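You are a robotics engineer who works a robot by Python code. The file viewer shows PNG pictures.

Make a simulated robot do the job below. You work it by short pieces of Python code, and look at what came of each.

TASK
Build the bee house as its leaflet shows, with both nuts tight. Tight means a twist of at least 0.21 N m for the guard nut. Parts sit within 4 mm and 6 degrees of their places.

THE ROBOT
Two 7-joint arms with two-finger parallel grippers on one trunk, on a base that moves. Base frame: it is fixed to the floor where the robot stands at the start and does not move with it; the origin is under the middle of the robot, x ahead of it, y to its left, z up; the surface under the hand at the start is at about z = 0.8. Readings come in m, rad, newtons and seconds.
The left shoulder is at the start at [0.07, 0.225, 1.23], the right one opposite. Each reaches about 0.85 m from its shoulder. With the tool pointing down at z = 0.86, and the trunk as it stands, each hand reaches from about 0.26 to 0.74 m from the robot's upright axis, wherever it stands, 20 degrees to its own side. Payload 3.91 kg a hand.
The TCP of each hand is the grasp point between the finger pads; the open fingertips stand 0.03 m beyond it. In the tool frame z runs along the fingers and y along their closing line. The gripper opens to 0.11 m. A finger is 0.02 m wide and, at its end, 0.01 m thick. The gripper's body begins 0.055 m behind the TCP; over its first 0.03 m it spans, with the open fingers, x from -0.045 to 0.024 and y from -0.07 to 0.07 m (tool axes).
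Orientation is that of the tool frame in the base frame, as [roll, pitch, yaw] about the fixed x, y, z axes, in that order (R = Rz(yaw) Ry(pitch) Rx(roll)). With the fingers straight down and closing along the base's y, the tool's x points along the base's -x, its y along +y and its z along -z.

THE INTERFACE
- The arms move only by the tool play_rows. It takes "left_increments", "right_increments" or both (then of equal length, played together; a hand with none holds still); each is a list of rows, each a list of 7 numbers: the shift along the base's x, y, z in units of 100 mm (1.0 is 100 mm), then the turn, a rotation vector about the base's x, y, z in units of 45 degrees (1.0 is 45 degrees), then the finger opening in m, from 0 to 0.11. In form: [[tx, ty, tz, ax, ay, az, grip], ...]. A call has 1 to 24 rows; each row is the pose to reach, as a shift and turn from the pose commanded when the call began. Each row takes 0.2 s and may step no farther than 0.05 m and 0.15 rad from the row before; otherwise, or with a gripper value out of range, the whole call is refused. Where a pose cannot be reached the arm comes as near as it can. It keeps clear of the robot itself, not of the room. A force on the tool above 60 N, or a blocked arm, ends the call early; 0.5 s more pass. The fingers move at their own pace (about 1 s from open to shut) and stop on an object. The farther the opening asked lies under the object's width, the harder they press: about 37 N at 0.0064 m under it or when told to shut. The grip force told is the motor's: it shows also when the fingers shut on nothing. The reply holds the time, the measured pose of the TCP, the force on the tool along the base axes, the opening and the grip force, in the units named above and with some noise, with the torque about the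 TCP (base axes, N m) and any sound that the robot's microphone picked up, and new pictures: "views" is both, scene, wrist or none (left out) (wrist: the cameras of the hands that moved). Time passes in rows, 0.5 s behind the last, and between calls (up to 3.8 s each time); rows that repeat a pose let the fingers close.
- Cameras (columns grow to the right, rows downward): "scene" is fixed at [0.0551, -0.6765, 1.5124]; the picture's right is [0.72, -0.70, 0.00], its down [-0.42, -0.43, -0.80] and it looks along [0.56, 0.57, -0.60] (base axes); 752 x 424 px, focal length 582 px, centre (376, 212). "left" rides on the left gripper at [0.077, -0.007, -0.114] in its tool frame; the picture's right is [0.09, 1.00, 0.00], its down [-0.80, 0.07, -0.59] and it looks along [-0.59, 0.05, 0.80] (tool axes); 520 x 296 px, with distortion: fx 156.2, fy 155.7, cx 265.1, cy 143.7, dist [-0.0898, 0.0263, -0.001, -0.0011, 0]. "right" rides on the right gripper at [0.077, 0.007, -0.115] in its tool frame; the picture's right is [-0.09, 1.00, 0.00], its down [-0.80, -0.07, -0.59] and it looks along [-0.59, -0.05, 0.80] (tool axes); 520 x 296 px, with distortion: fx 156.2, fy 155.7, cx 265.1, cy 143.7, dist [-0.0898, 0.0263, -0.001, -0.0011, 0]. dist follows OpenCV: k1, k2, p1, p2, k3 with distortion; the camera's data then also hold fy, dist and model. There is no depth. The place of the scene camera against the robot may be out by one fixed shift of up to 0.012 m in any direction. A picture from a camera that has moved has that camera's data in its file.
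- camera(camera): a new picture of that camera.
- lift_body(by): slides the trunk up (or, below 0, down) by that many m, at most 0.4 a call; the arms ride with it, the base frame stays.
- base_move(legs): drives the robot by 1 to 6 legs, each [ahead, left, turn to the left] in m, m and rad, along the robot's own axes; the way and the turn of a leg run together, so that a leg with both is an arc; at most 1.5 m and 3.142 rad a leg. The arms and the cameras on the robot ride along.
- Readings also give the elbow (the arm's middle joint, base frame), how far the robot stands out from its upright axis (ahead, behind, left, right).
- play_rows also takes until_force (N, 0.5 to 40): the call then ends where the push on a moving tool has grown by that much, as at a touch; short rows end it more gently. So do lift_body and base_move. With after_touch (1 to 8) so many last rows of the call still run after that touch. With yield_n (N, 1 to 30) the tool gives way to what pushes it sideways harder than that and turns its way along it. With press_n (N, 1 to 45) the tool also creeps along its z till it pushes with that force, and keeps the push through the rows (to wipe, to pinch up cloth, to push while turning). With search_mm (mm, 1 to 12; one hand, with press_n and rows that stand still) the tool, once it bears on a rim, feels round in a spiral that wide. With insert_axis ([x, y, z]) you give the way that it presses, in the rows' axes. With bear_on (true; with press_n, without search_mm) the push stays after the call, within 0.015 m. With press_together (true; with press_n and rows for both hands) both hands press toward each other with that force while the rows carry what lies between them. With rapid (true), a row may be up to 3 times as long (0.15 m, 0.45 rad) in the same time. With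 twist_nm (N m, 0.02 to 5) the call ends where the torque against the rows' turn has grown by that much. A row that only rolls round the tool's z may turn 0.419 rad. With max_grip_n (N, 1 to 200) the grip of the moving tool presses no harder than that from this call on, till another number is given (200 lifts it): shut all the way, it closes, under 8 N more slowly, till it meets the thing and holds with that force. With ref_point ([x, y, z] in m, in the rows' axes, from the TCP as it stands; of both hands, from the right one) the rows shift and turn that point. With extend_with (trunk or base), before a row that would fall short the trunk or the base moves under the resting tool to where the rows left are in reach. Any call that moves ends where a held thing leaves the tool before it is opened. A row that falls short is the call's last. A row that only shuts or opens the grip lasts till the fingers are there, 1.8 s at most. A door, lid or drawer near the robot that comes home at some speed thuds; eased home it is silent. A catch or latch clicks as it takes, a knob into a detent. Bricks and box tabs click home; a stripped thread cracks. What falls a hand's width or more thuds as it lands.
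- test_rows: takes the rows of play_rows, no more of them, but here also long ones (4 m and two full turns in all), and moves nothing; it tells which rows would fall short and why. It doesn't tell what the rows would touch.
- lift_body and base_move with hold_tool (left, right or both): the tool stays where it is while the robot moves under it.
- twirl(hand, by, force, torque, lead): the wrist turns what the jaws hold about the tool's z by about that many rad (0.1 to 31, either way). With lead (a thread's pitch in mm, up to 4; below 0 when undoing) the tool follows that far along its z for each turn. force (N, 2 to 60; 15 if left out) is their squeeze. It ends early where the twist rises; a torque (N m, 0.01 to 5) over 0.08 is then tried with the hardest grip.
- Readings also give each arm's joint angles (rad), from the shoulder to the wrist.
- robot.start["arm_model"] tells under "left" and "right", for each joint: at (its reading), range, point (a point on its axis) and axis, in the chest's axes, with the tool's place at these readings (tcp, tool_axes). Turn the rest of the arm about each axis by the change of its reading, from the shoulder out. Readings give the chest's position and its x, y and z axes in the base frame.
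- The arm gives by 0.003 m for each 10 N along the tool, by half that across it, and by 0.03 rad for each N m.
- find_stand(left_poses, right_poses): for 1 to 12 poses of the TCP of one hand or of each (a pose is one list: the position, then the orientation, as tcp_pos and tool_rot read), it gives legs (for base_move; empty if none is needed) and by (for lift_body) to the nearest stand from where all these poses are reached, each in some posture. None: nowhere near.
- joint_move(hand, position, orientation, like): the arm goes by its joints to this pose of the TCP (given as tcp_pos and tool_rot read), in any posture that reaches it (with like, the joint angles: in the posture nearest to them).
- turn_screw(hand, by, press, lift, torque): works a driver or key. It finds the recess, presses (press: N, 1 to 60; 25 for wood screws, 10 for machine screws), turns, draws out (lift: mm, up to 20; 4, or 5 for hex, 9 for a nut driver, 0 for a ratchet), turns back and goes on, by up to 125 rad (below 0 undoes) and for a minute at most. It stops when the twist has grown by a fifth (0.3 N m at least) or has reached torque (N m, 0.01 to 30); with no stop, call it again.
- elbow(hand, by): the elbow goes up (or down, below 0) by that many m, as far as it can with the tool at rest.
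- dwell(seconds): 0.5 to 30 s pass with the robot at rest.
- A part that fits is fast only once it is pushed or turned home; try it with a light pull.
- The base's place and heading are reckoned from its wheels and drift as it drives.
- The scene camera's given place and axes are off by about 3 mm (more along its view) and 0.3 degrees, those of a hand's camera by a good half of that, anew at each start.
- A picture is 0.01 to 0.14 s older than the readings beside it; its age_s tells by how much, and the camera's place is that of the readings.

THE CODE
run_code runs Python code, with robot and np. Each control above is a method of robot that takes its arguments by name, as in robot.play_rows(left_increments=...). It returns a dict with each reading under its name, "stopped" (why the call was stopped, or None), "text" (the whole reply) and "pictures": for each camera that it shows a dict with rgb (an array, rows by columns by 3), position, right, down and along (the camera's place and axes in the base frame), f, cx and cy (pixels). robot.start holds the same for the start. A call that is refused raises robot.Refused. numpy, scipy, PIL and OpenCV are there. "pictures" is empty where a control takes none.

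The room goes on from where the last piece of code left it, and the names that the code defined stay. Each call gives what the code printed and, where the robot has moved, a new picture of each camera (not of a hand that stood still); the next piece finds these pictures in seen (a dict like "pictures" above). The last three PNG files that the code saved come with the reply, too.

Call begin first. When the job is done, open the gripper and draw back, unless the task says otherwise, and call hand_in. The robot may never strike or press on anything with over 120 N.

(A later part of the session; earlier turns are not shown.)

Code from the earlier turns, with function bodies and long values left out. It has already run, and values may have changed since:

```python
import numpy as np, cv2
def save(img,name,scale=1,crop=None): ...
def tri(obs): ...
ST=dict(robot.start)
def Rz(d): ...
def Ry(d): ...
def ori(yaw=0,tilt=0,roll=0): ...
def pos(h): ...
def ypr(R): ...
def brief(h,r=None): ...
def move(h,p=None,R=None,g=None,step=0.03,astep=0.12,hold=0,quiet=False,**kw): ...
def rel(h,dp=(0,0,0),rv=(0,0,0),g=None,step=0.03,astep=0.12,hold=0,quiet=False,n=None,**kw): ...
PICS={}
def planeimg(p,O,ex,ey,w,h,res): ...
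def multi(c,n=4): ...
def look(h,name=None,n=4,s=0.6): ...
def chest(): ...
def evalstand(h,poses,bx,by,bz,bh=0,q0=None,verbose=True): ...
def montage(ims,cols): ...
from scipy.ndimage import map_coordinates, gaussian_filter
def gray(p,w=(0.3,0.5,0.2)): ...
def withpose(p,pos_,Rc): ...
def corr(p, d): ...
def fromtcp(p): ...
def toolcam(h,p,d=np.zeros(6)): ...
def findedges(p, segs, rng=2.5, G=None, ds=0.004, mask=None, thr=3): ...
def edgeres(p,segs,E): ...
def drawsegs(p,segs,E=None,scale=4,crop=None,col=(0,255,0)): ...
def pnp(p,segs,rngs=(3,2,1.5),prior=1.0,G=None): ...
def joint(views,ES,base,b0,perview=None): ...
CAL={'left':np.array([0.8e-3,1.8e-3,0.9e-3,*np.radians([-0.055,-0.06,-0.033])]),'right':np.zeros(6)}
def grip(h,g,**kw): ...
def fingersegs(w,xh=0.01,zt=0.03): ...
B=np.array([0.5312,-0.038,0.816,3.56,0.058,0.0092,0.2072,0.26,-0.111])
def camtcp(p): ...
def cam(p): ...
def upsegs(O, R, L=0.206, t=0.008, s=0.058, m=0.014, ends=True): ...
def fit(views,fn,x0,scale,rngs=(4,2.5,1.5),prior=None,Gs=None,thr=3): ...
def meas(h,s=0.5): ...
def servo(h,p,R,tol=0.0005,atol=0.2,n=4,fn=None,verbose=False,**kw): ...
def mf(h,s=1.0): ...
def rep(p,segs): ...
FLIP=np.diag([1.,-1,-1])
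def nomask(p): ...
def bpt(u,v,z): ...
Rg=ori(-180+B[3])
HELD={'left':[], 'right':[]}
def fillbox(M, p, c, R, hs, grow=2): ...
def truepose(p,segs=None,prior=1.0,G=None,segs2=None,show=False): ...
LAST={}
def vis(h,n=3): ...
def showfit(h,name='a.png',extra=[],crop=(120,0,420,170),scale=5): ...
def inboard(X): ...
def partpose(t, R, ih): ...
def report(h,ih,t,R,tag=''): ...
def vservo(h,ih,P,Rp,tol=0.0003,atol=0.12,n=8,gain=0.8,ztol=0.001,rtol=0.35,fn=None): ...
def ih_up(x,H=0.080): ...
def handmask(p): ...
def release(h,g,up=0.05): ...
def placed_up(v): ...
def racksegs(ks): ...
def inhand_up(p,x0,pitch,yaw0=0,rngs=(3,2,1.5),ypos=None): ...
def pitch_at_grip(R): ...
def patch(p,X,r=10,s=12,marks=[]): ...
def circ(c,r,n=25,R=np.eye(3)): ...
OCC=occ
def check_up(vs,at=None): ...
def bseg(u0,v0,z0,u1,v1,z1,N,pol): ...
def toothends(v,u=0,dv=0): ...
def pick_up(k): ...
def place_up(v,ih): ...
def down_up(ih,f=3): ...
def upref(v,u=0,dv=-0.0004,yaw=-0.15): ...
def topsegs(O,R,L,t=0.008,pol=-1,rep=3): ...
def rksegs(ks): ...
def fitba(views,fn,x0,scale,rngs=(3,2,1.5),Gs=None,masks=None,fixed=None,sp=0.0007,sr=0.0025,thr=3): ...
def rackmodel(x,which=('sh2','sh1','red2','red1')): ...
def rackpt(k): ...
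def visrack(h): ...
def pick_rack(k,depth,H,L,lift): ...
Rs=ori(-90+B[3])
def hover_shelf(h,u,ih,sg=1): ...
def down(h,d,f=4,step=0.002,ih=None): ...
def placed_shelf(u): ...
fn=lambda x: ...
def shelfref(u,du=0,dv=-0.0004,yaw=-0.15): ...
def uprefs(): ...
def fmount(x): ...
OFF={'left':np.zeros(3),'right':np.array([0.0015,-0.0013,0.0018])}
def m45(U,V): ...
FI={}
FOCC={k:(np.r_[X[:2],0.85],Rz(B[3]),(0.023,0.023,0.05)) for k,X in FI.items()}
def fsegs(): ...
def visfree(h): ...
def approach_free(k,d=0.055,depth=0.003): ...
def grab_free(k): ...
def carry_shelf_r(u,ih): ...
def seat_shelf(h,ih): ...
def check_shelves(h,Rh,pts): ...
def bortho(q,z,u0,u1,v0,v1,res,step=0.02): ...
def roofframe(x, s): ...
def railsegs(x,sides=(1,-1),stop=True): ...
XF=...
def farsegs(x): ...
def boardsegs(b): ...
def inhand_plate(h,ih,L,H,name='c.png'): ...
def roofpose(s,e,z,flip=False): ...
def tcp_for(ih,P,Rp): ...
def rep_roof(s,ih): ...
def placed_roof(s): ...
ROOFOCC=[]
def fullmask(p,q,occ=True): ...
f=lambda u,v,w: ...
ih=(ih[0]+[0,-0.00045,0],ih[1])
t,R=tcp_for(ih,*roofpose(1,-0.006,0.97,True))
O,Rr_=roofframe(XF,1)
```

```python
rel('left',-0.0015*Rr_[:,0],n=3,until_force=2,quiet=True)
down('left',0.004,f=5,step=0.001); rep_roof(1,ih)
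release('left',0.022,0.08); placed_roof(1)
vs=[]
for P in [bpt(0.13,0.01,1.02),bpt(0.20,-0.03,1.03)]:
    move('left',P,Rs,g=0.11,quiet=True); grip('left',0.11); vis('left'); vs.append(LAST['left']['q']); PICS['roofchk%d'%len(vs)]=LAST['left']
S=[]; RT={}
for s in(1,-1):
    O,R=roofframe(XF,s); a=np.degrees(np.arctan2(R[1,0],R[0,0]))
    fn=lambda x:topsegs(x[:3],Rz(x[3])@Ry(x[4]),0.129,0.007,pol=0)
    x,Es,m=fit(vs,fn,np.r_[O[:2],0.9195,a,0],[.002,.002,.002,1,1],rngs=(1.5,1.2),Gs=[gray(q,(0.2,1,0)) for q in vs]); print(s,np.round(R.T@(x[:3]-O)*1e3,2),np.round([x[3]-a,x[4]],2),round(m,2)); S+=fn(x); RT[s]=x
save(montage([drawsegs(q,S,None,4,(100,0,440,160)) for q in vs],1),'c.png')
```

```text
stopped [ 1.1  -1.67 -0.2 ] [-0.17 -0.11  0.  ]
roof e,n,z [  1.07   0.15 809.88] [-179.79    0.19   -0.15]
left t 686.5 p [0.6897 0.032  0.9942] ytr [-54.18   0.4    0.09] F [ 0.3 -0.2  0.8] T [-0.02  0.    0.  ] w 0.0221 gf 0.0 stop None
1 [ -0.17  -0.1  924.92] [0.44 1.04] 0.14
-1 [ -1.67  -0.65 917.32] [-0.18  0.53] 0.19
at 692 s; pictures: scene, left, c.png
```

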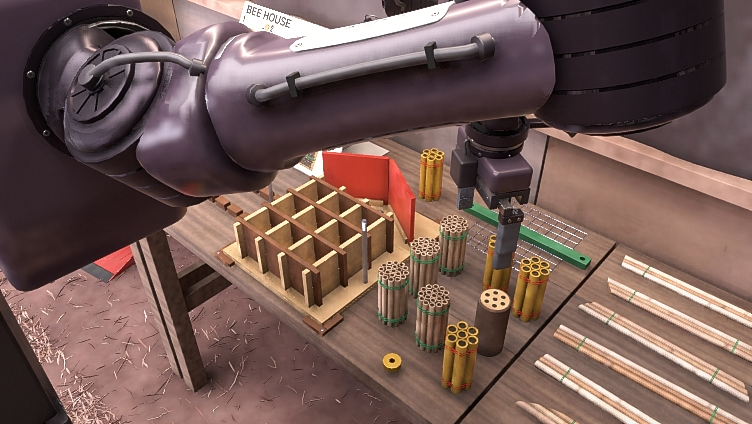

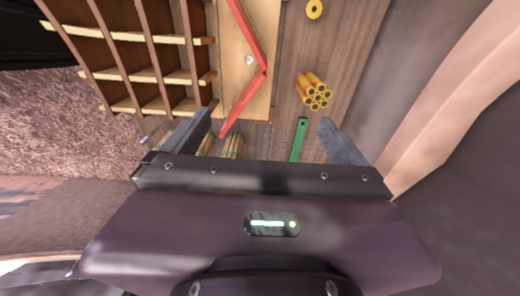

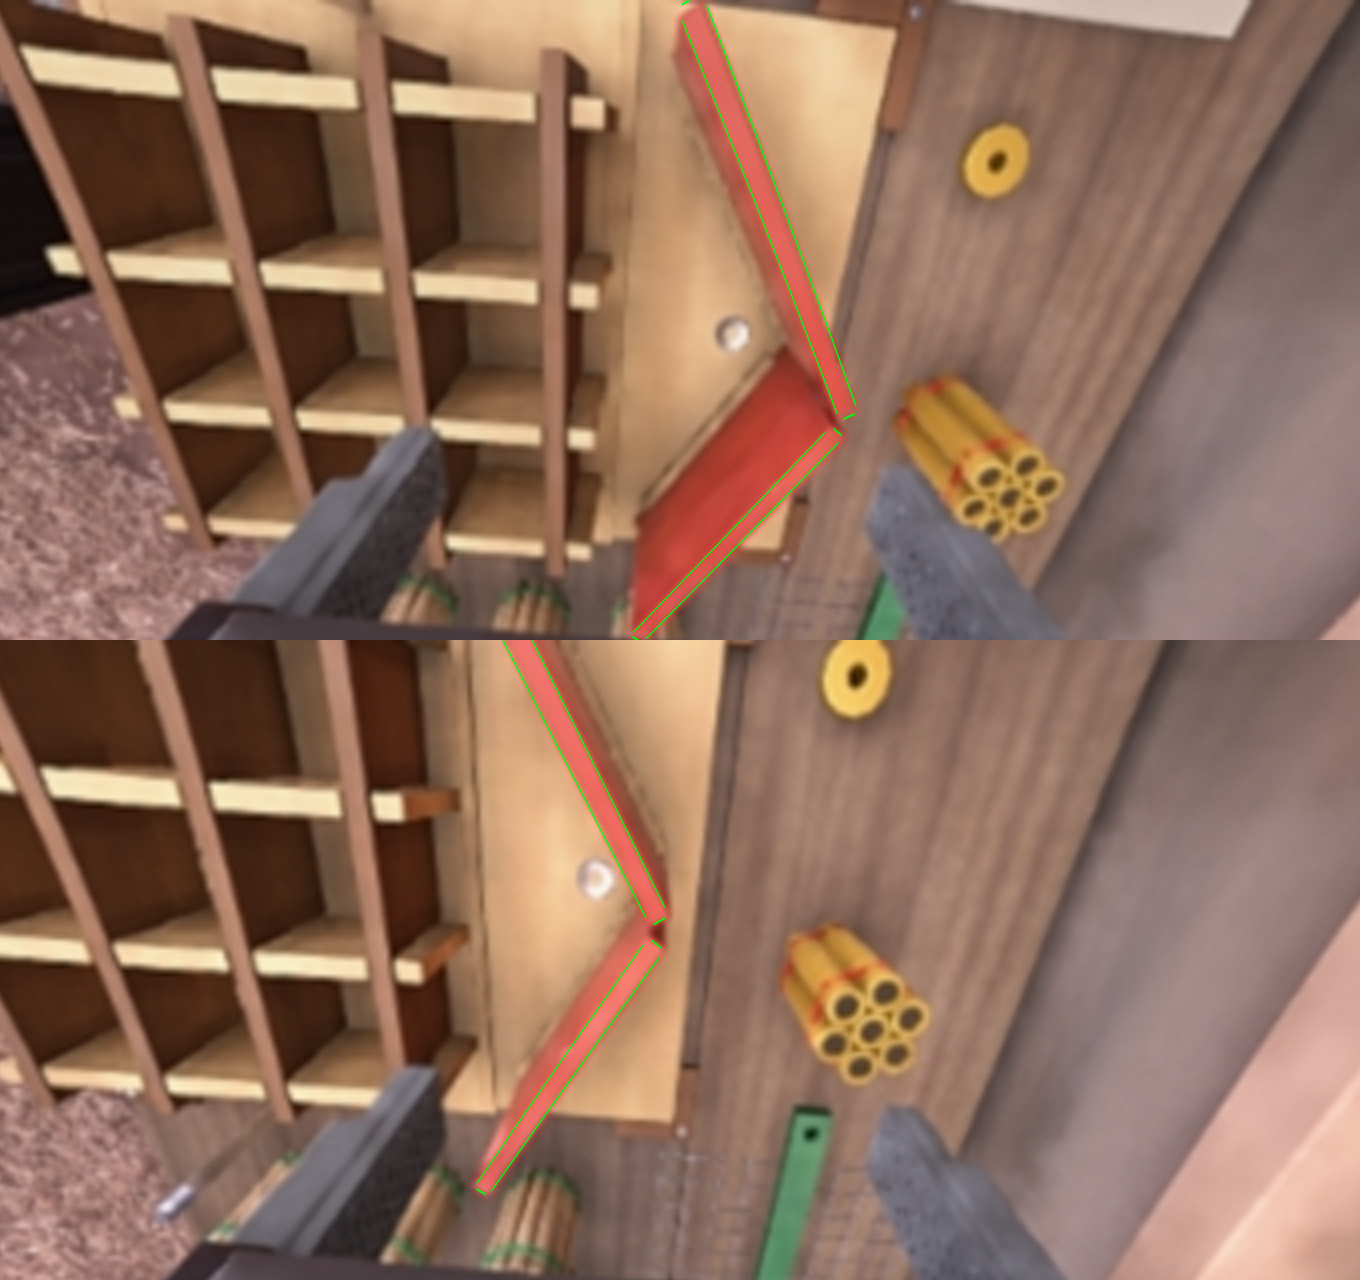

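```python
p=multi('scene',5); save(p['rgb'],'a.png',10,(310,135,440,250))
a,b=PICS['roofchk1']['q'],PICS['roofchk2']['q']
def m4(U,V): return (100+(U+.5)/4-.5,(V%640+.5)/4-.5)
for nm,o in dict(nutF=[(a,m4(997,161)),(b,m4(857,677))],bamF=[(a,m4(1009,497)),(b,m4(871,1031))]).items(): print(nm,*tri(o))
r0,r1=PICS['roof0']['q'],PICS['roof1']['q']
print(tri([(a,m4(997,161)),(b,m4(857,677)),(r0,m45(1050,220))]))
print(tri([(a,m4(1009,497)),(b,m4(871,1031)),(r1,m45(1256,1021))]))
```

```text
nutF [0.7969 0.0666 0.8143] [array([-0.2,  0.2]), array([ 0.2, -0.2])]
bamF [ 0.8177 -0.054   0.9011] [array([-0.,  0.]), array([ 0. , -0.1])]
(array([0.797 , 0.0667, 0.8139]), [array([-0.2,  0.2]), array([ 0.1, -0.2]), array([0.1, 0. ])])
(array([ 0.8177, -0.054 ,  0.901 ]), [array([-0.1,  0. ]), array([ 0. , -0.1]), array([0.1, 0. ])])
at 692 s; pictures: a.png
```

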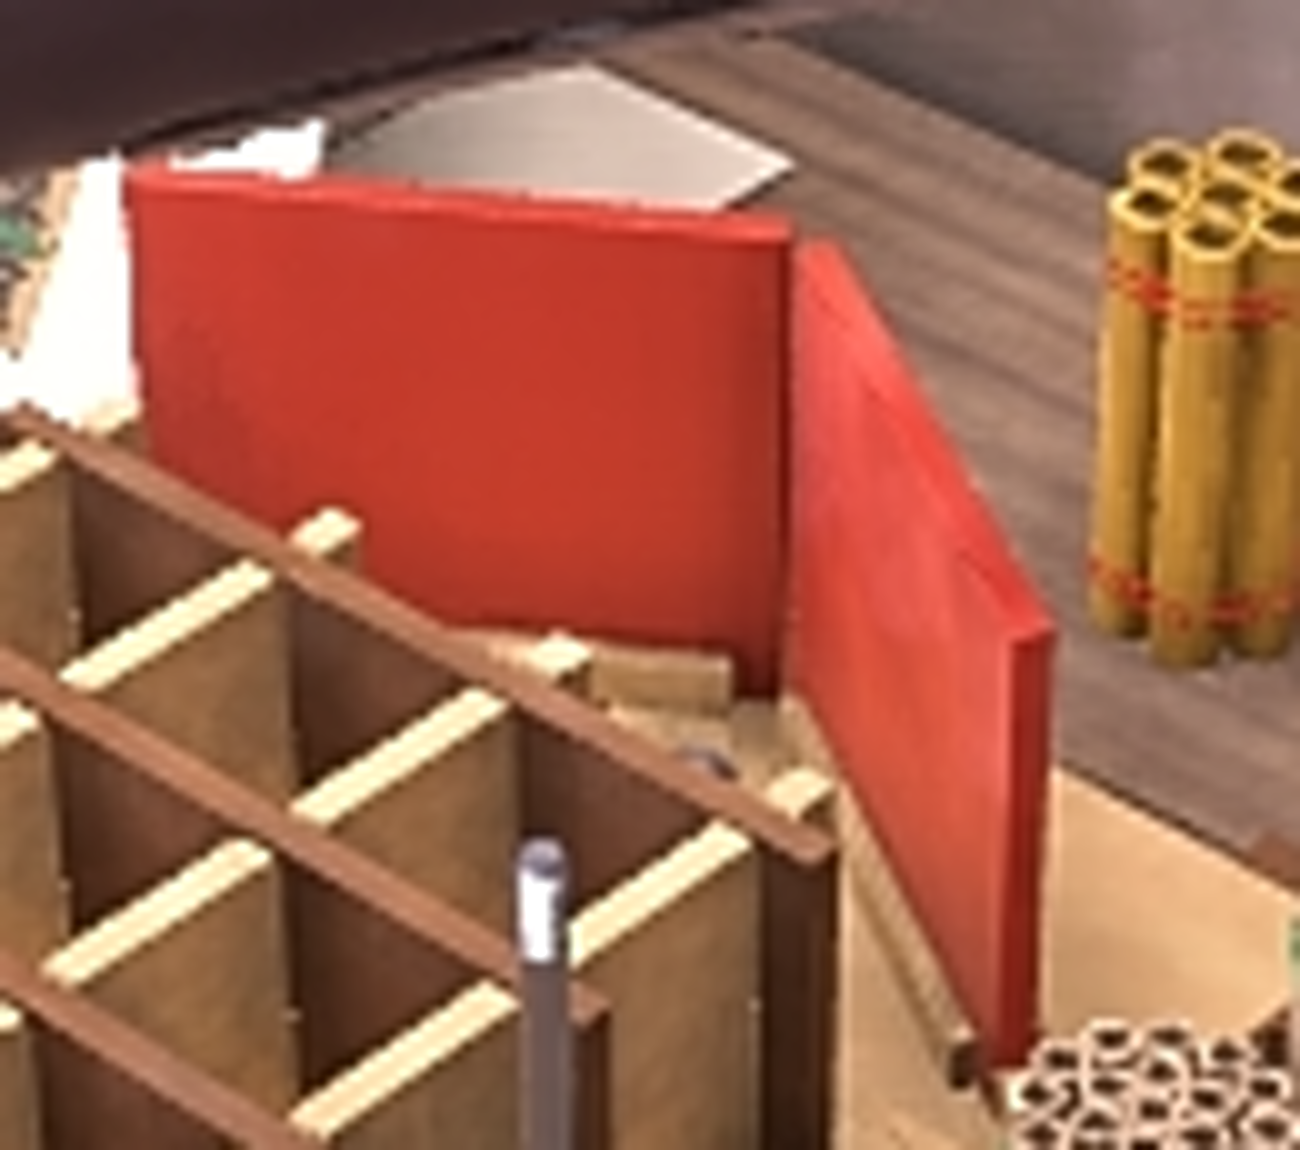

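```python
FI['bamF']=np.array([0.8177,-0.054,0.901]); FOCC['bamF']=(np.r_[FI['bamF'][:2],0.85],Rz(B[3]),(0.023,0.023,0.05))
move('left',[0.60,0.08,1.05],ori(-130),quiet=True); move('left',[0.48,0.33,1.03],Rg,quiet=True)
ZF=0.9005
def findtop(q,X0,z,search=0.012,M=None,O=None,ex=None,ey=None):
    res=0.0004; r=0.0215; h=search+r+0.002; n=int(round(h/res))
    ex=np.array([1.,0,0]) if ex is None else ex; ey=np.array([0,1.,0]) if ey is None else ey
    O=np.r_[X0[:2],z]-n*res*(ex+ey)
    im=planeimg(q,O,ex,ey,(2*n+0.5)*res,(2*n+0.5)*res,res); G=im.astype(float)@np.array([0.5,0.4,0.1])
    if M is not None:
        qm=dict(q); qm['rgb']=np.stack([M*255]*3,2).astype(np.uint8); V=planeimg(qm,O,ex,ey,(2*n+0.5)*res,(2*n+0.5)*res,res)[:,:,0]>200
    else: V=np.ones(G.shape,bool)
    G=gaussian_filter(G,1)-gaussian_filter(G,12)
    k=int(r/res); yy,xx=np.mgrid[-k:k+1,-k:k+1]; D=(xx**2+yy**2)<=k*k; s=int(search/res); Sc=np.full((2*s+1,2*s+1),-1.)
    for i in range(-s,s+1):
        for j in range(-s,s+1):
            A=G[n+i-k:n+i+k+1,n+j-k:n+j+k+1]; W=V[n+i-k:n+i+k+1,n+j-k:n+j+k+1]; W=W&W[::-1,::-1]&D
            if W.sum()<0.35*D.sum(): continue
            a=A[W]; b=A[::-1,::-1][W]; a=a-a.mean(); b=b-b.mean(); Sc[i+s,j+s]=(a@b)/(np.sqrt((a@a)*(b@b))+1e-9)
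    i,j=np.unravel_index(Sc.argmax(),Sc.shape); di=dj=0
    if 0<i<2*s and 0<j<2*s:
        di=0.5*(Sc[i-1,j]-Sc[i+1,j])/(Sc[i-1,j]-2*Sc[i,j]+Sc[i+1,j]); dj=0.5*(Sc[i,j-1]-Sc[i,j+1])/(Sc[i,j-1]-2*Sc[i,j]+Sc[i,j+1])
    ci,cj=n+i-s+di,n+j-s+dj; X=O+res*(cj*ex+ci*ey)
    th=np.linspace(0,2*np.pi,120,endpoint=False); out=[]
    for rr in(0.009,0.0125,0.015):
        pr=map_coordinates(G,[ci+rr/res*np.sin(th),cj+rr/res*np.cos(th)],order=1); c=(-pr*np.exp(6j*th)).mean(); out.append((abs(c),np.degrees(np.angle(c))/6))
    vis_=cv2.resize(im,None,fx=3,fy=3,interpolation=cv2.INTER_CUBIC); c3=(int(cj*3+1),int(ci*3+1))
    cv2.circle(vis_,c3,int(0.023/res*3),(0,255,255),1); cv2.drawMarker(vis_,c3,(255,0,255),cv2.MARKER_CROSS,12,1)
    return X,Sc.max(),out,vis_
Rd=ori(135+B[3])
def locate(h,k,Rh,search=0.012,back=0.035,z=0.975):
    X=FI[k]; move(h,np.r_[X[:2]-back*Rh[:2,0],z]-OFF[h],Rh,quiet=True)
    p=look(h,n=3); q=cam(p); q['position']=q['position']+OFF[h]
    X2,sc_,ang,im=findtop(q,X,ZF,search); print(k,'top',X2,'moved',np.round((X2-X)[:2]*1e3,1),'sym',round(sc_,2),np.round(ang,1).tolist())
    return X2,ang,im
move('right',[0.55,-0.36,1.0],Rd,quiet=True)
X,ang,im=locate('right','log',Rd,0.016); save(im,'a.png')
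```

```text
log top [ 0.5872 -0.3773  0.9005] moved [2.2 2.7] sym 0.94 [[4.3, -26.6], [29.2, -27.2], [24.7, -27.2]]
at 699 s; pictures: scene, right, left, a.png
```

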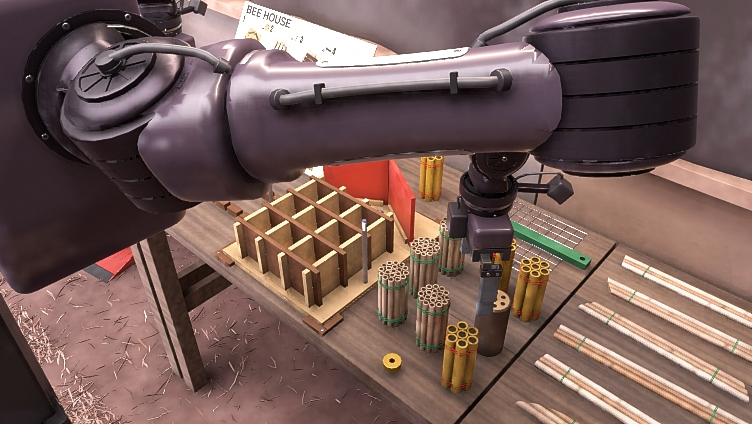

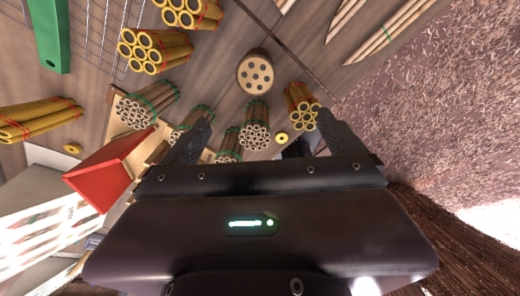

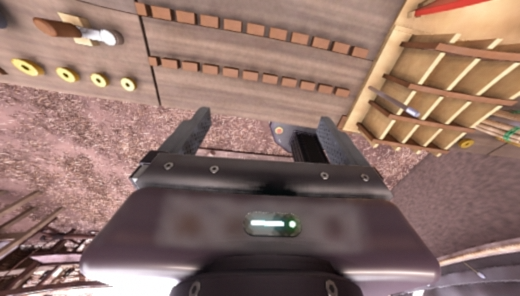

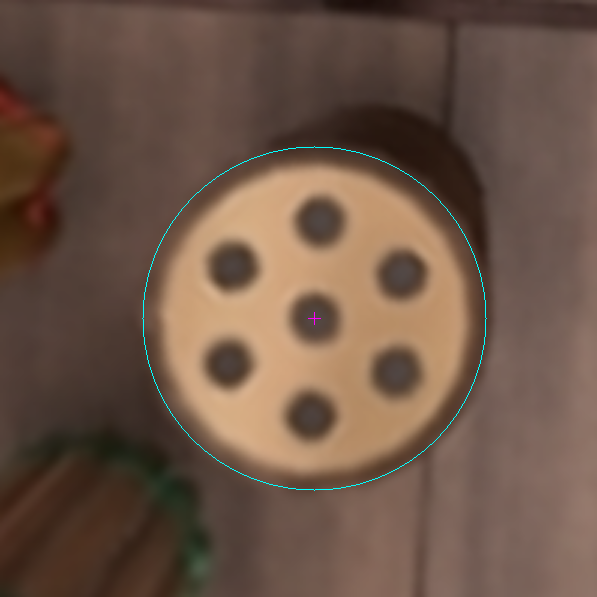

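```python
def intool(h,zt,search=0.006,p=None):
    p=p or look(h,n=3); tc=toolcam(h,p,CAL[h]); M=handmask(p) if zt>0.034 else nomask2(p)
    X,sc_,ang,im=findtop(tc,(0,0),zt,search,M=M); return X,sc_,ang,im,p
def nomask2(p):
    M=np.ones(p['rgb'].shape[:2],np.uint8); a,b=(152,164) if p['cam']=='left' else (164,152)
    cv2.fillConvexPoly(M,np.array([[138,a],[380,b],[450,296],[70,296]],np.int32),0); return M
def height(h,p): return 0.5*(camtcp(p)[0][2]+p['tcp'][2])+OFF[h][2]*0.6
def pick_filler(h,k,Rh,X):
    move(h,np.r_[X[:2],0.95]-OFF[h],Rh,g=0.064,quiet=True); grip(h,0.064)
    for i in range(3):
        p=look(h,n=3); zt=height(h,p)-ZF; Xt,sc_,ang,im,p=intool(h,zt,0.006,p)
        d=p['R']@np.r_[Xt[:2],zt]; print('  off',np.round(d*1e3,1),round(sc_,2))
        if sc_<0.6: print('poor match'); save(im,'a.png'); return None
        if np.abs(d[:2]).max()<0.0012: break
        rel(h,(d[0],d[1],0),quiet=True)
    r=rel(h,(d[0]*0.5,d[1]*0.5,-(zt-0.010)),until_force=3,quiet=True)
    if r['stopped']: print(r['stopped']); return None
    p=look(h,n=2); zt=height(h,p)-ZF; print('  zt',zt)
    grip(h,0.0,max_grip_n=22); rel(h,hold=1,quiet=True); brief(h)
    p=look(h,n=2); zt=0.5*(zt+height(h,p)-ZF); Rg_=p['R']
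    r=rel(h,(0,0,0.03),until_force=6,quiet=True); r=rel(h,(0,0,0.085),quiet=True); print('  load',mf(h),ST[h+'_grip_width'])
    FOCC.pop(k,None)
    Xt,sc_,ang,im2,p=intool(h,zt,0.005); print('  in hand',np.round(Xt*1e3,1),round(sc_,2),np.round(ang,1).tolist())
    save(np.hstack([cv2.resize(im,(450,450)),cv2.resize(im2,(450,450))]),'b.png')
    pt=pitch_at_grip(Rg_); Rp=Ry(pt)@FLIP
    ih=(Xt+Rp@np.array([0,0,-0.099]),Rp); HELD[h]=[(ih[0]+Rp@[0,0,0.05],Rp,(0.023,0.023,0.05))]
    return ih
FI['log']=X; ih=pick_filler('right','log',Rd,X)
```

```text
off [  0.8   1.7 -50.1] 0.91
  off [  0.7  -0.5 -48.5] 0.94
  zt 0.01176038351143227
right t 706.6 p [ 0.5866 -0.3763  0.9105] ytr [138.58  -0.4   -0.21] F [-0.5  0.3  0.9] T [ 0.01 -0.01 -0.01] w 0.0468 gf 20.2 stop None
  load [ 0.22 -0.33 -0.88] 0.0468
  in hand [ 0.9  0.1 11.4] 0.94 [[3.1, -12.9], [24.1, -14.1], [21.2, -14.1]]
at 711 s; pictures: scene, right, b.png
```

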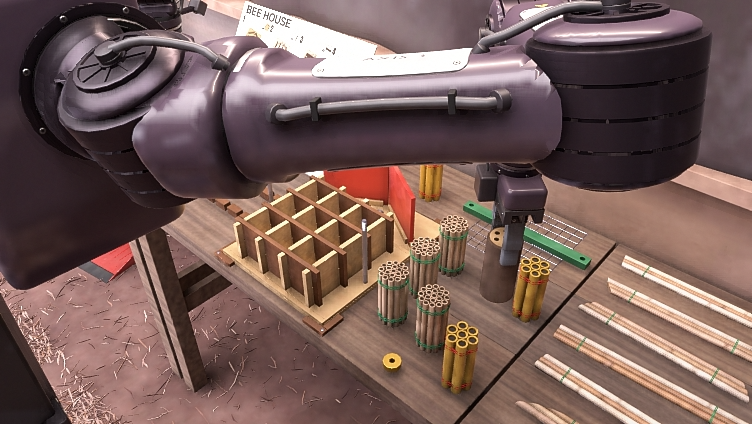

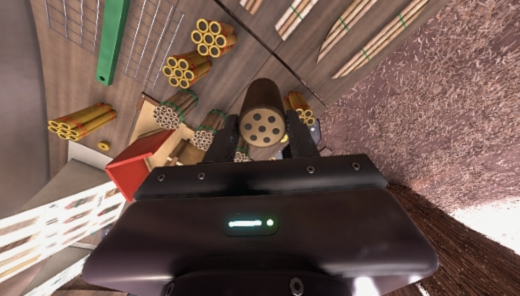

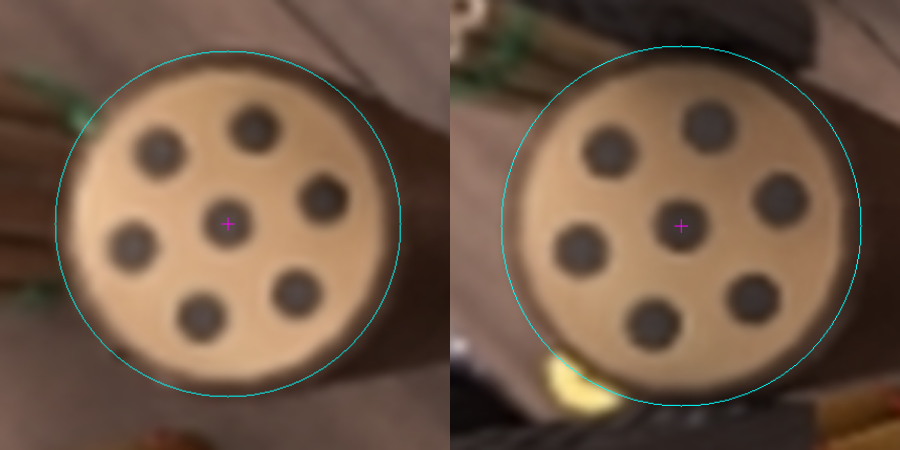

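```python
CELLOCC=[]
def place_filler(h,ih,u,v,yaw):
    Rp=Rz(yaw-180); P=pos(h)
    move(h,[P[0],P[1],1.085],None,quiet=True)
    t,R=tcp_for(ih,bpt(u,v,0.972),Rp); move(h,t-OFF[h],R,quiet=True)
    vservo(h,ih,bpt(u,v,0.955),Rp,tol=0.0015,atol=1,ztol=0.003,n=2,rtol=0.5)
    r=rel(h,(0,0,-0.03),until_force=3,quiet=True)
    if r['stopped']: print(r['stopped']); return False
    vservo(h,ih,bpt(u,v,0.921),Rp,tol=0.0012,atol=1,ztol=0.005,n=2,rtol=0.5)
    r=rel(h,(0,0,-0.025),until_force=3,quiet=True)
    if r['stopped']: print(r['stopped']); return False
    vservo(h,ih,bpt(u,v,0.8935),Rp,tol=0.0005,atol=1,ztol=0.002,n=6,gain=0.6,rtol=0.4); showfit(h)
    s=down(h,0.02,f=3,ih=ih)
    if s: return False
    return finish_filler(h,ih)
def finish_filler(h,ih):
    s=down(h,0.064,f=4,step=0.003); t,R=vis(h); report(h,ih,t,R)
    return partpose(t,R,ih)[0][2]<0.818
def let_go(h,u,v):
    release(h,0.056,0.06); b=(bpt(u,v,0.866),Rz(B[3]),(0.022,0.022,0.05)); ROOFOCC.append(b); OCC.append(b)
ok=place_filler('right',ih,0,-0.0003,135+B[3]); print(ok)
```

```text
err [  0.29  -3.58 -17.33] [-0.21  0.22 -0.02]
  err [ 0.87  2.05 -0.11] [ 0.16 -0.25 -0.02]
  err [ 0.84 -0.15  0.94] [-0.09  0.1  -0.02]
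  err [-0.19 -0.4  -2.42] [-0.13  0.2  -0.04]
  err [ 0.27  0.76 -5.95] [-0.13  0.09 -0.06]
  err [-0.15 -1.03  0.17] [-0.13  0.21 -0.01]
  err [-0.06  0.76 -0.03] [ 0.3  -0.25 -0.  ]
  err [-0.31  0.61 -0.13] [-0.01  0.11  0.01]
  err [ 0.08 -0.38 -0.19] [ 0.    0.08 -0.01]
free [-0.16  0.02 -0.69] [-0.01  0.01 -0.01]
 part uvz [  0.43  -0.39 872.85] rot [-45.    -0.09   0.03]
stopped [ 0.17  0.25 -0.65] [ 0.02 -0.01 -0.02]
 part uvz [  0.32  -0.62 816.03] rot [-45.06  -0.21   0.04]
True
at 736 s; pictures: scene, right, a.png
```

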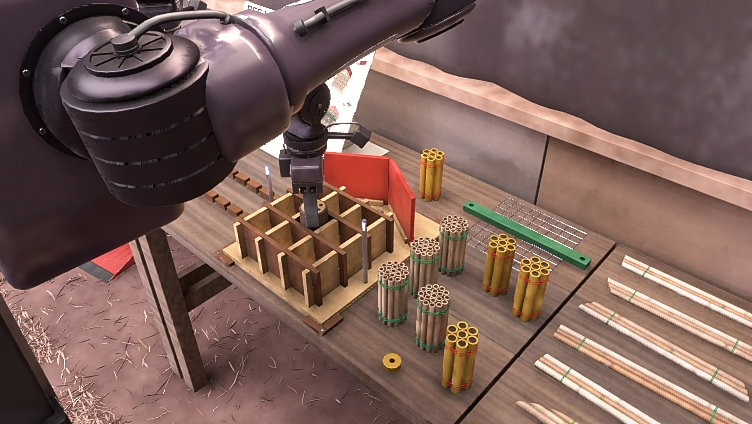

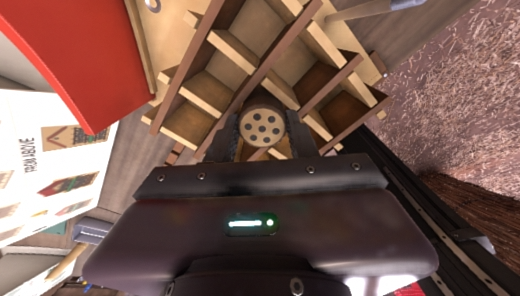

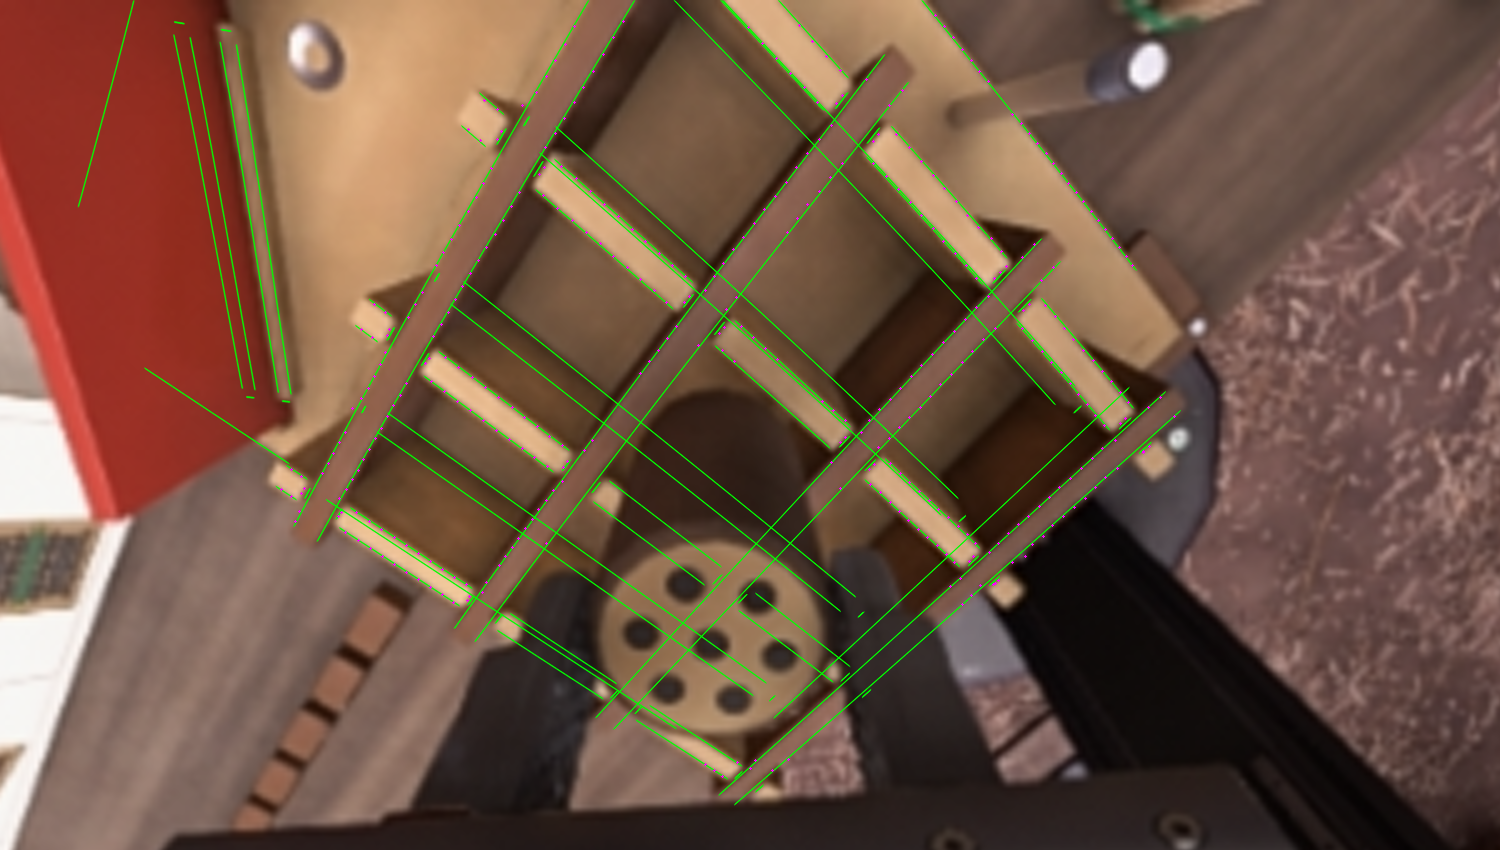

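```python
let_go('right',0,0)
def fetch(h,k,Rh,search=0.008):
    P=pos(h); move(h,[P[0],P[1],1.01],None,quiet=True)
    move(h,np.r_[FI[k][:2]-0.035*Rh[:2,0],1.01],Rh,g=0.064,quiet=True)
    X,ang,im=locate(h,k,Rh,search); save(im,'c.png')
    if np.abs(X-FI[k])[:2].max()>search*0.8: print('far off, look first'); return None,ang
    FI[k]=X
    return pick_filler(h,k,Rh,X),ang
ih,ang=fetch('right','reedN',Rd)
```

```text
right t 740.7 p [ 0.5284 -0.0363  0.9833] ytr [138.63  -0.4    0.21] F [ 0.8 -0.9 -0.2] T [-0.03  0.   -0.01] w 0.0555 gf 0.0 stop None
reedN top [ 0.5267 -0.2337  0.9005] moved [-0.5 -0.7] sym 0.9 [[28.6, -26.0], [12.3, 3.2], [4.3, -1.9]]
  off [  1.5  -0.3 -48.3] 0.88
  off [  1.1  -0.6 -48.6] 0.88
  zt 0.009201084886677369
right t 752.2 p [ 0.5272 -0.2342  0.9086] ytr [138.63   0.11   0.38] F [-0.7 -0.5  0.7] T [ 0.01 -0.01  0.  ] w 0.0464 gf 19.4 stop None
  load [ 0.09  0.18 -0.74] 0.0464
  in hand [-1.8  0.3  9.4] 0.81 [[27.5, -15.0], [16.2, 14.6], [4.6, 17.7]]
at 757 s; pictures: scene, right, c.png, b.png
```

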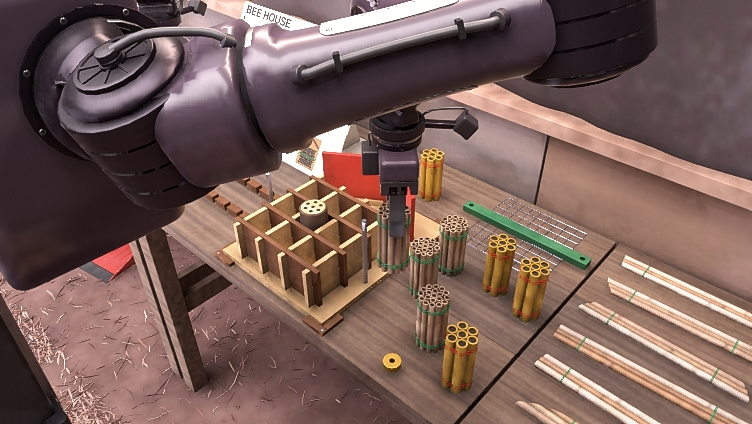

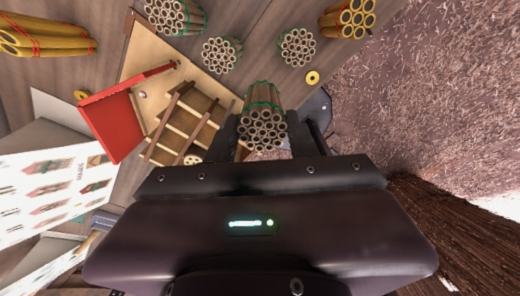

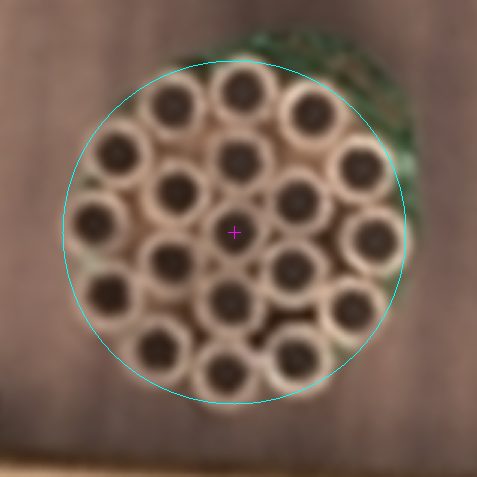

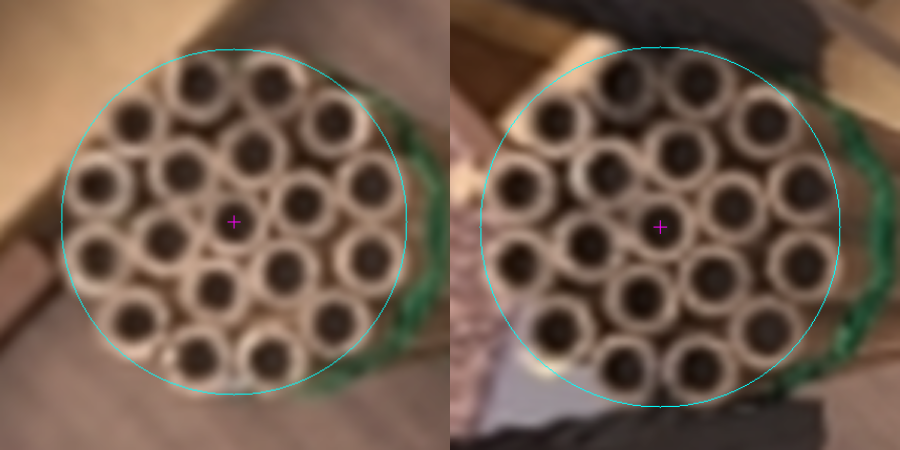

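```python
ok=place_filler('right',ih,0,0.0577,135+B[3]); print(ok)
if ok: let_go('right',0,0.058)
```

```text
err [  0.48   0.24 -16.14] [-0.22  0.41  0.  ]
  err [ 0.04 -0.14  0.34] [0.22 0.05 0.03]
  err [-0.45  1.09 -3.2 ] [0.19 0.08 0.01]
  err [-0.08  1.56 -4.93] [0.28 0.06 0.02]
  err [-0.63 -1.43 -0.86] [-0.44 -0.1   0.01]
  err [-0.43 -1.15  0.06] [-0.36 -0.04  0.03]
  err [ 0.56 -0.9  -1.28] [0.01 0.28 0.05]
  err [ 0.78  0.69 -0.4 ] [ 0.43 -0.12  0.03]
  err [ 0.47 -0.36  0.21] [-0.08 -0.28  0.04]
free [-0.13  0.29 -0.22] [ 0.03 -0.01  0.02]
 part uvz [  0.47  58.99 872.17] rot [-45.09   0.26  -0.23]
stopped [ 0.15  0.25 -0.32] [ 0.02  0.   -0.01]
 part uvz [  0.43  58.53 815.98] rot [-45.07   0.16  -0.03]
True
right t 786.9 p [0.5297 0.0216 0.9848] ytr [138.52   0.46   0.38] F [-0.4 -0.6  0.7] T [ 0.    0.02 -0.02] w 0.0564 gf 0.1 stop None
at 787 s; pictures: scene, right, a.png
```

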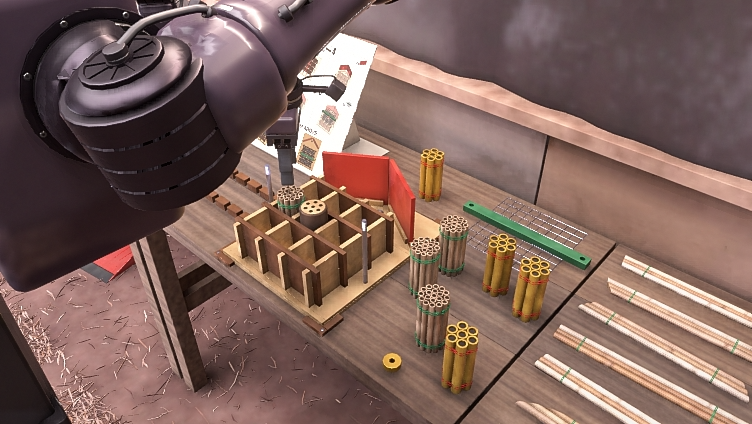

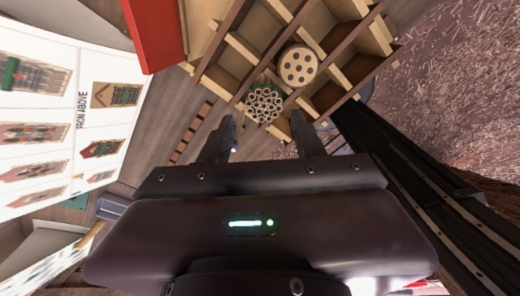

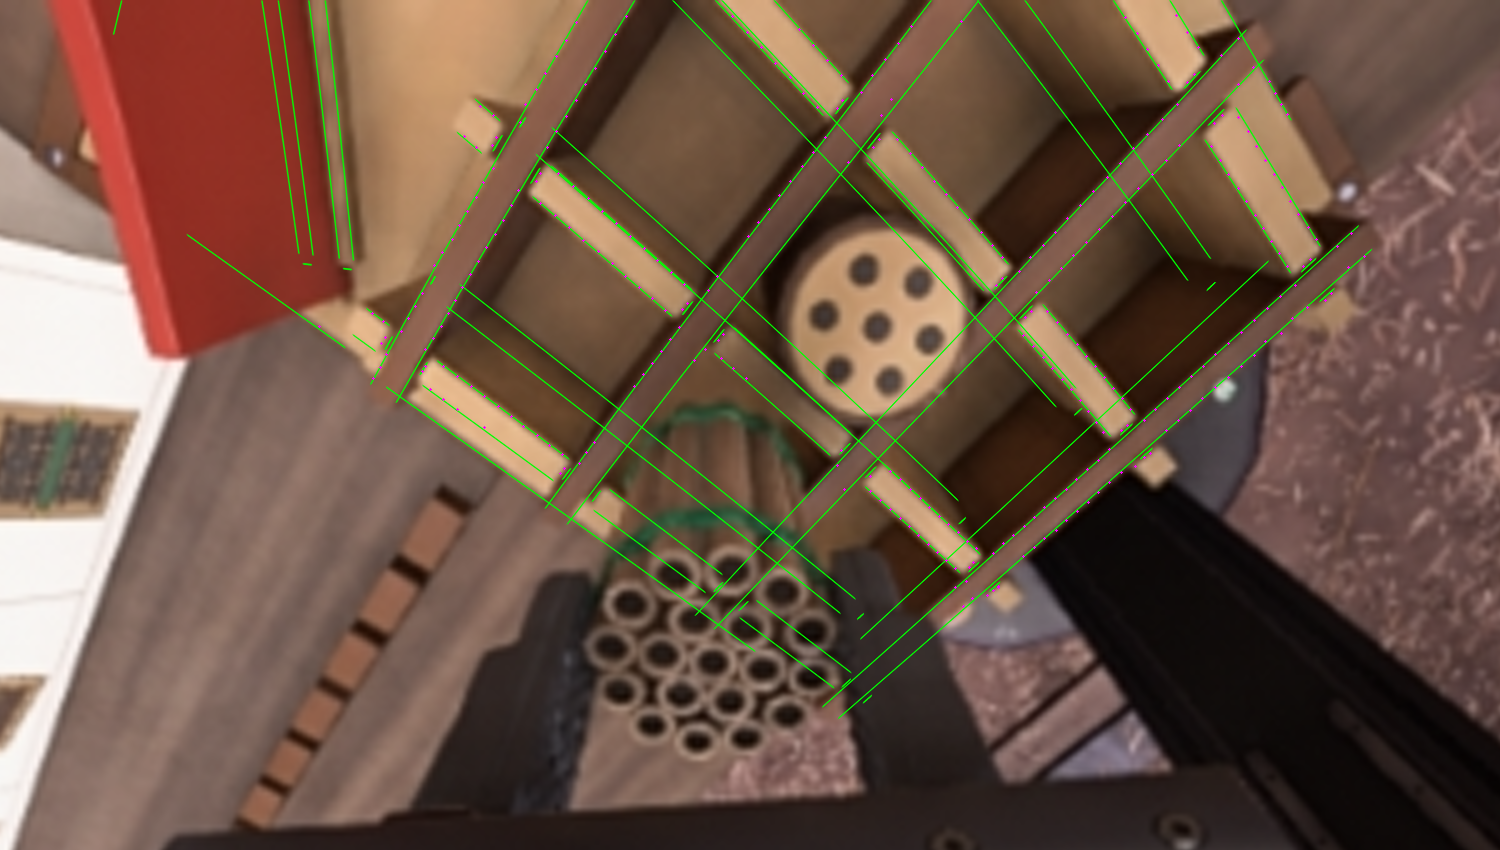

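```python
def do_filler(k,u,v,h='right'):
    global ih
    ih,ang=fetch(h,k,Rd)
    if ih is None: return False
    a=ang[0][1] if 'reed' in k else ang[2][1]
    dy=((B[3]+30-a)+30)%60-30; print('pattern off',round(dy,1))
    ok=place_filler(h,ih,u,v-0.0003,135+B[3]+(dy if abs(dy)<12 else 0)); print(ok)
    if ok: let_go(h,u,v)
    return ok
do_filler('reed4',-0.058,0)
```

```text
reed4 top [ 0.5305 -0.3103  0.9005] moved [-2.1  1. ] sym 0.86 [[28.7, -26.7], [15.5, 3.3], [2.9, 15.5]]
  off [  0.6   0.  -48.3] 0.89
  zt 0.009082122377574997
right t 798.5 p [ 0.5304 -0.3106  0.91  ] ytr [138.12  -0.    -0.09] F [-0.5 -0.1  0. ] T [-0.01  0.01  0.02] w 0.0465 gf 22.0 stop None
  load [-0.06 -0.19 -0.4 ] 0.0465
  in hand [0.4 0.1 9.2] 0.86 [[26.0, -15.5], [14.7, 14.1], [2.3, 24.7]]
pattern off 0.2
  err [  0.25   0.45 -16.66] [0.14 0.16 0.26]
  err [-0.18 -0.45 -0.32] [-0.36  0.01 -0.06]
  err [-0.06 -0.28 -3.93] [-0.4   0.05 -0.08]
  err [ 0.13 -0.91 -6.92] [-0.39  0.06 -0.1 ]
  err [-0.05  0.1  -0.26] [ 0.15  0.24 -0.08]
free [-0.32  0.1  -0.23] [ 0.01  0.03 -0.03]
 part uvz [-57.61   0.2  873.78] rot [-44.66  -0.41   0.09]
stopped [0.24 0.02 0.76] [ 0.06 -0.01 -0.02]
 part uvz [-57.34   0.25 814.66] rot [-44.72  -0.59   0.18]
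True
right t 827.9 p [ 0.4728 -0.0415  0.9837] ytr [138.92  -0.11   0.03] F [ 0.1 -0.8 -0.1] T [ 0.03  0.01 -0.01] w 0.0561 gf 0.1 stop None
at 828 s; pictures: scene, right, c.png, b.png, a.png
```

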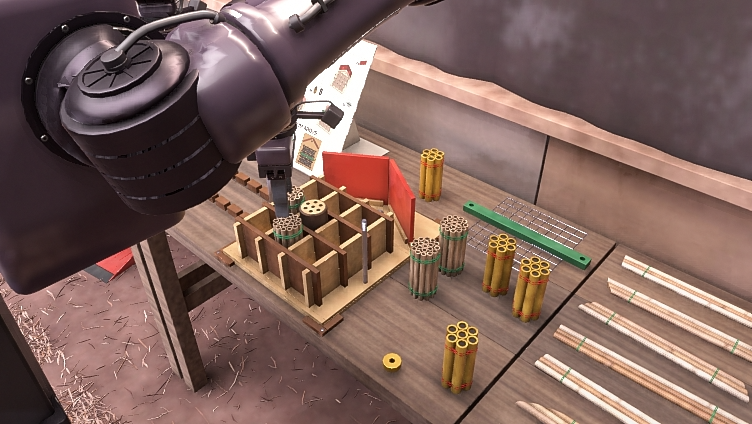

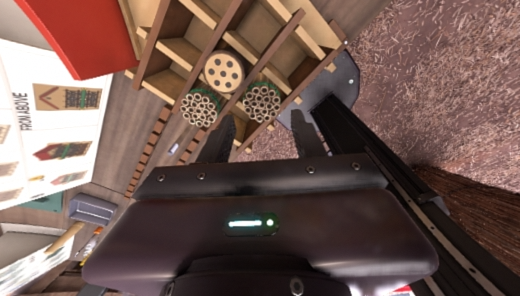

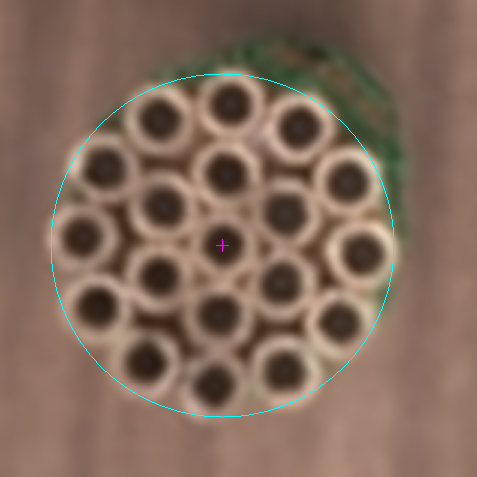

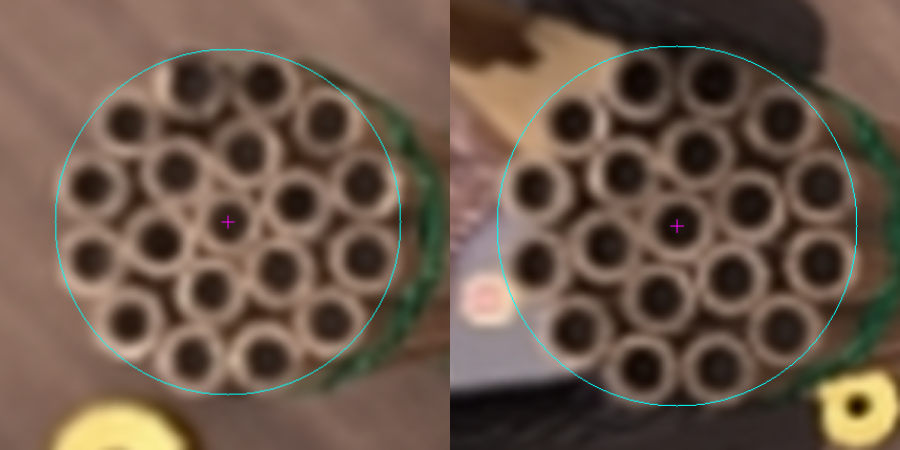

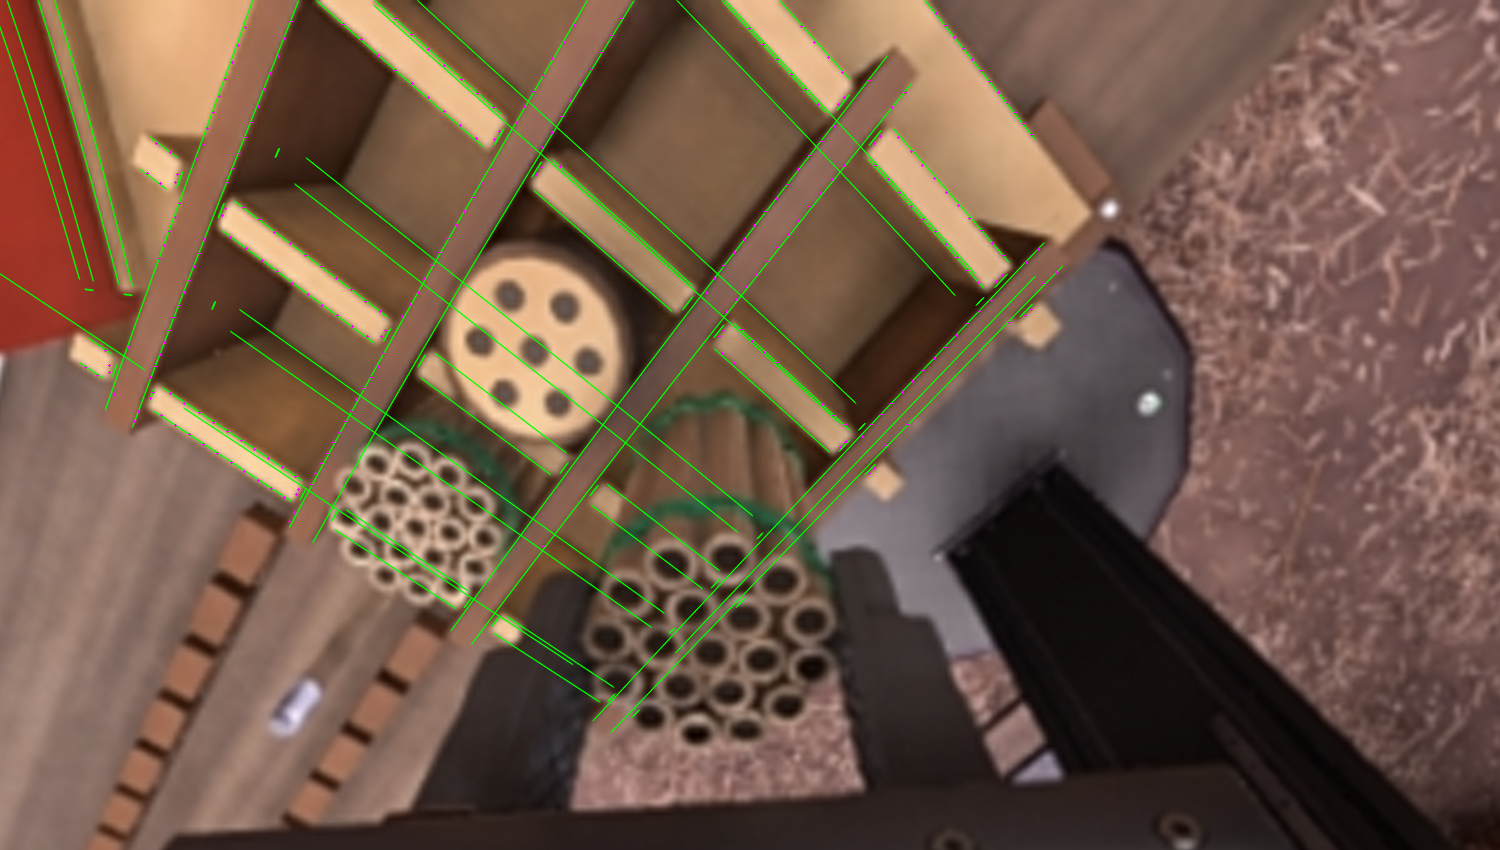

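```python
do_filler('reedM',0.058,0)
```

```text
reedM top [ 0.6033 -0.2284  0.9005] moved [0.2 0.6] sym 0.84 [[26.4, -26.3], [10.9, 5.6], [1.9, -1.2]]
  off [  0.9  -0.7 -48.4] 0.9
  zt 0.010573264477218958
right t 838.4 p [ 0.6018 -0.2297  0.9094] ytr [138.86  -0.     0.32] F [-0.4  1.   0.1] T [ 0.02 -0.02  0.01] w 0.0462 gf 21.4 stop None
  load [-0.05 -0.08 -0.54] 0.0462
  in hand [-0.2  0.2 10. ] 0.82 [[27.4, -14.4], [16.2, 15.7], [2.3, 22.5]]
pattern off -0.1
  err [  1.28  -1.24 -16.05] [-0.38  0.37  0.09]
  err [ 0.35  1.52 -0.65] [-0.06 -0.01  0.07]
  err [ 0.21 -0.34  0.21] [-0.01  0.06  0.08]
  err [ 0.97 -0.27 -3.37] [-0.03  0.01  0.08]
  err [ 1.1  -0.02 -6.1 ] [-0.06  0.04  0.05]
  err [-0.96 -0.44 -0.15] [-0.02  0.04  0.07]
  err [-0.88 -0.47 -0.14] [-0.    0.03  0.06]
  err [-0.87 -0.44 -0.14] [-0.02  0.05  0.04]
  err [ 0.25  0.38 -0.09] [ 0.06  0.01 -0.28]
free [ 0.06  0.19 -0.51] [-0.03  0.01  0.  ]
 part uvz [ 58.02  -0.36 873.88] rot [-44.81  -0.04  -0.11]
stopped [ 0.13  0.18 -0.26] [ 0.02  0.   -0.01]
 part uvz [ 57.58   0.35 816.39] rot [-44.78   0.03  -0.23]
True
right t 870.9 p [ 0.59   -0.0336  0.9834] ytr [138.8   -0.06   0.32] F [-0.8  0.1 -0.5] T [-0.01  0.    0.03] w 0.0565 gf 0.2 stop None
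at 871 s; pictures: scene, right, c.png, b.png, a.png
```

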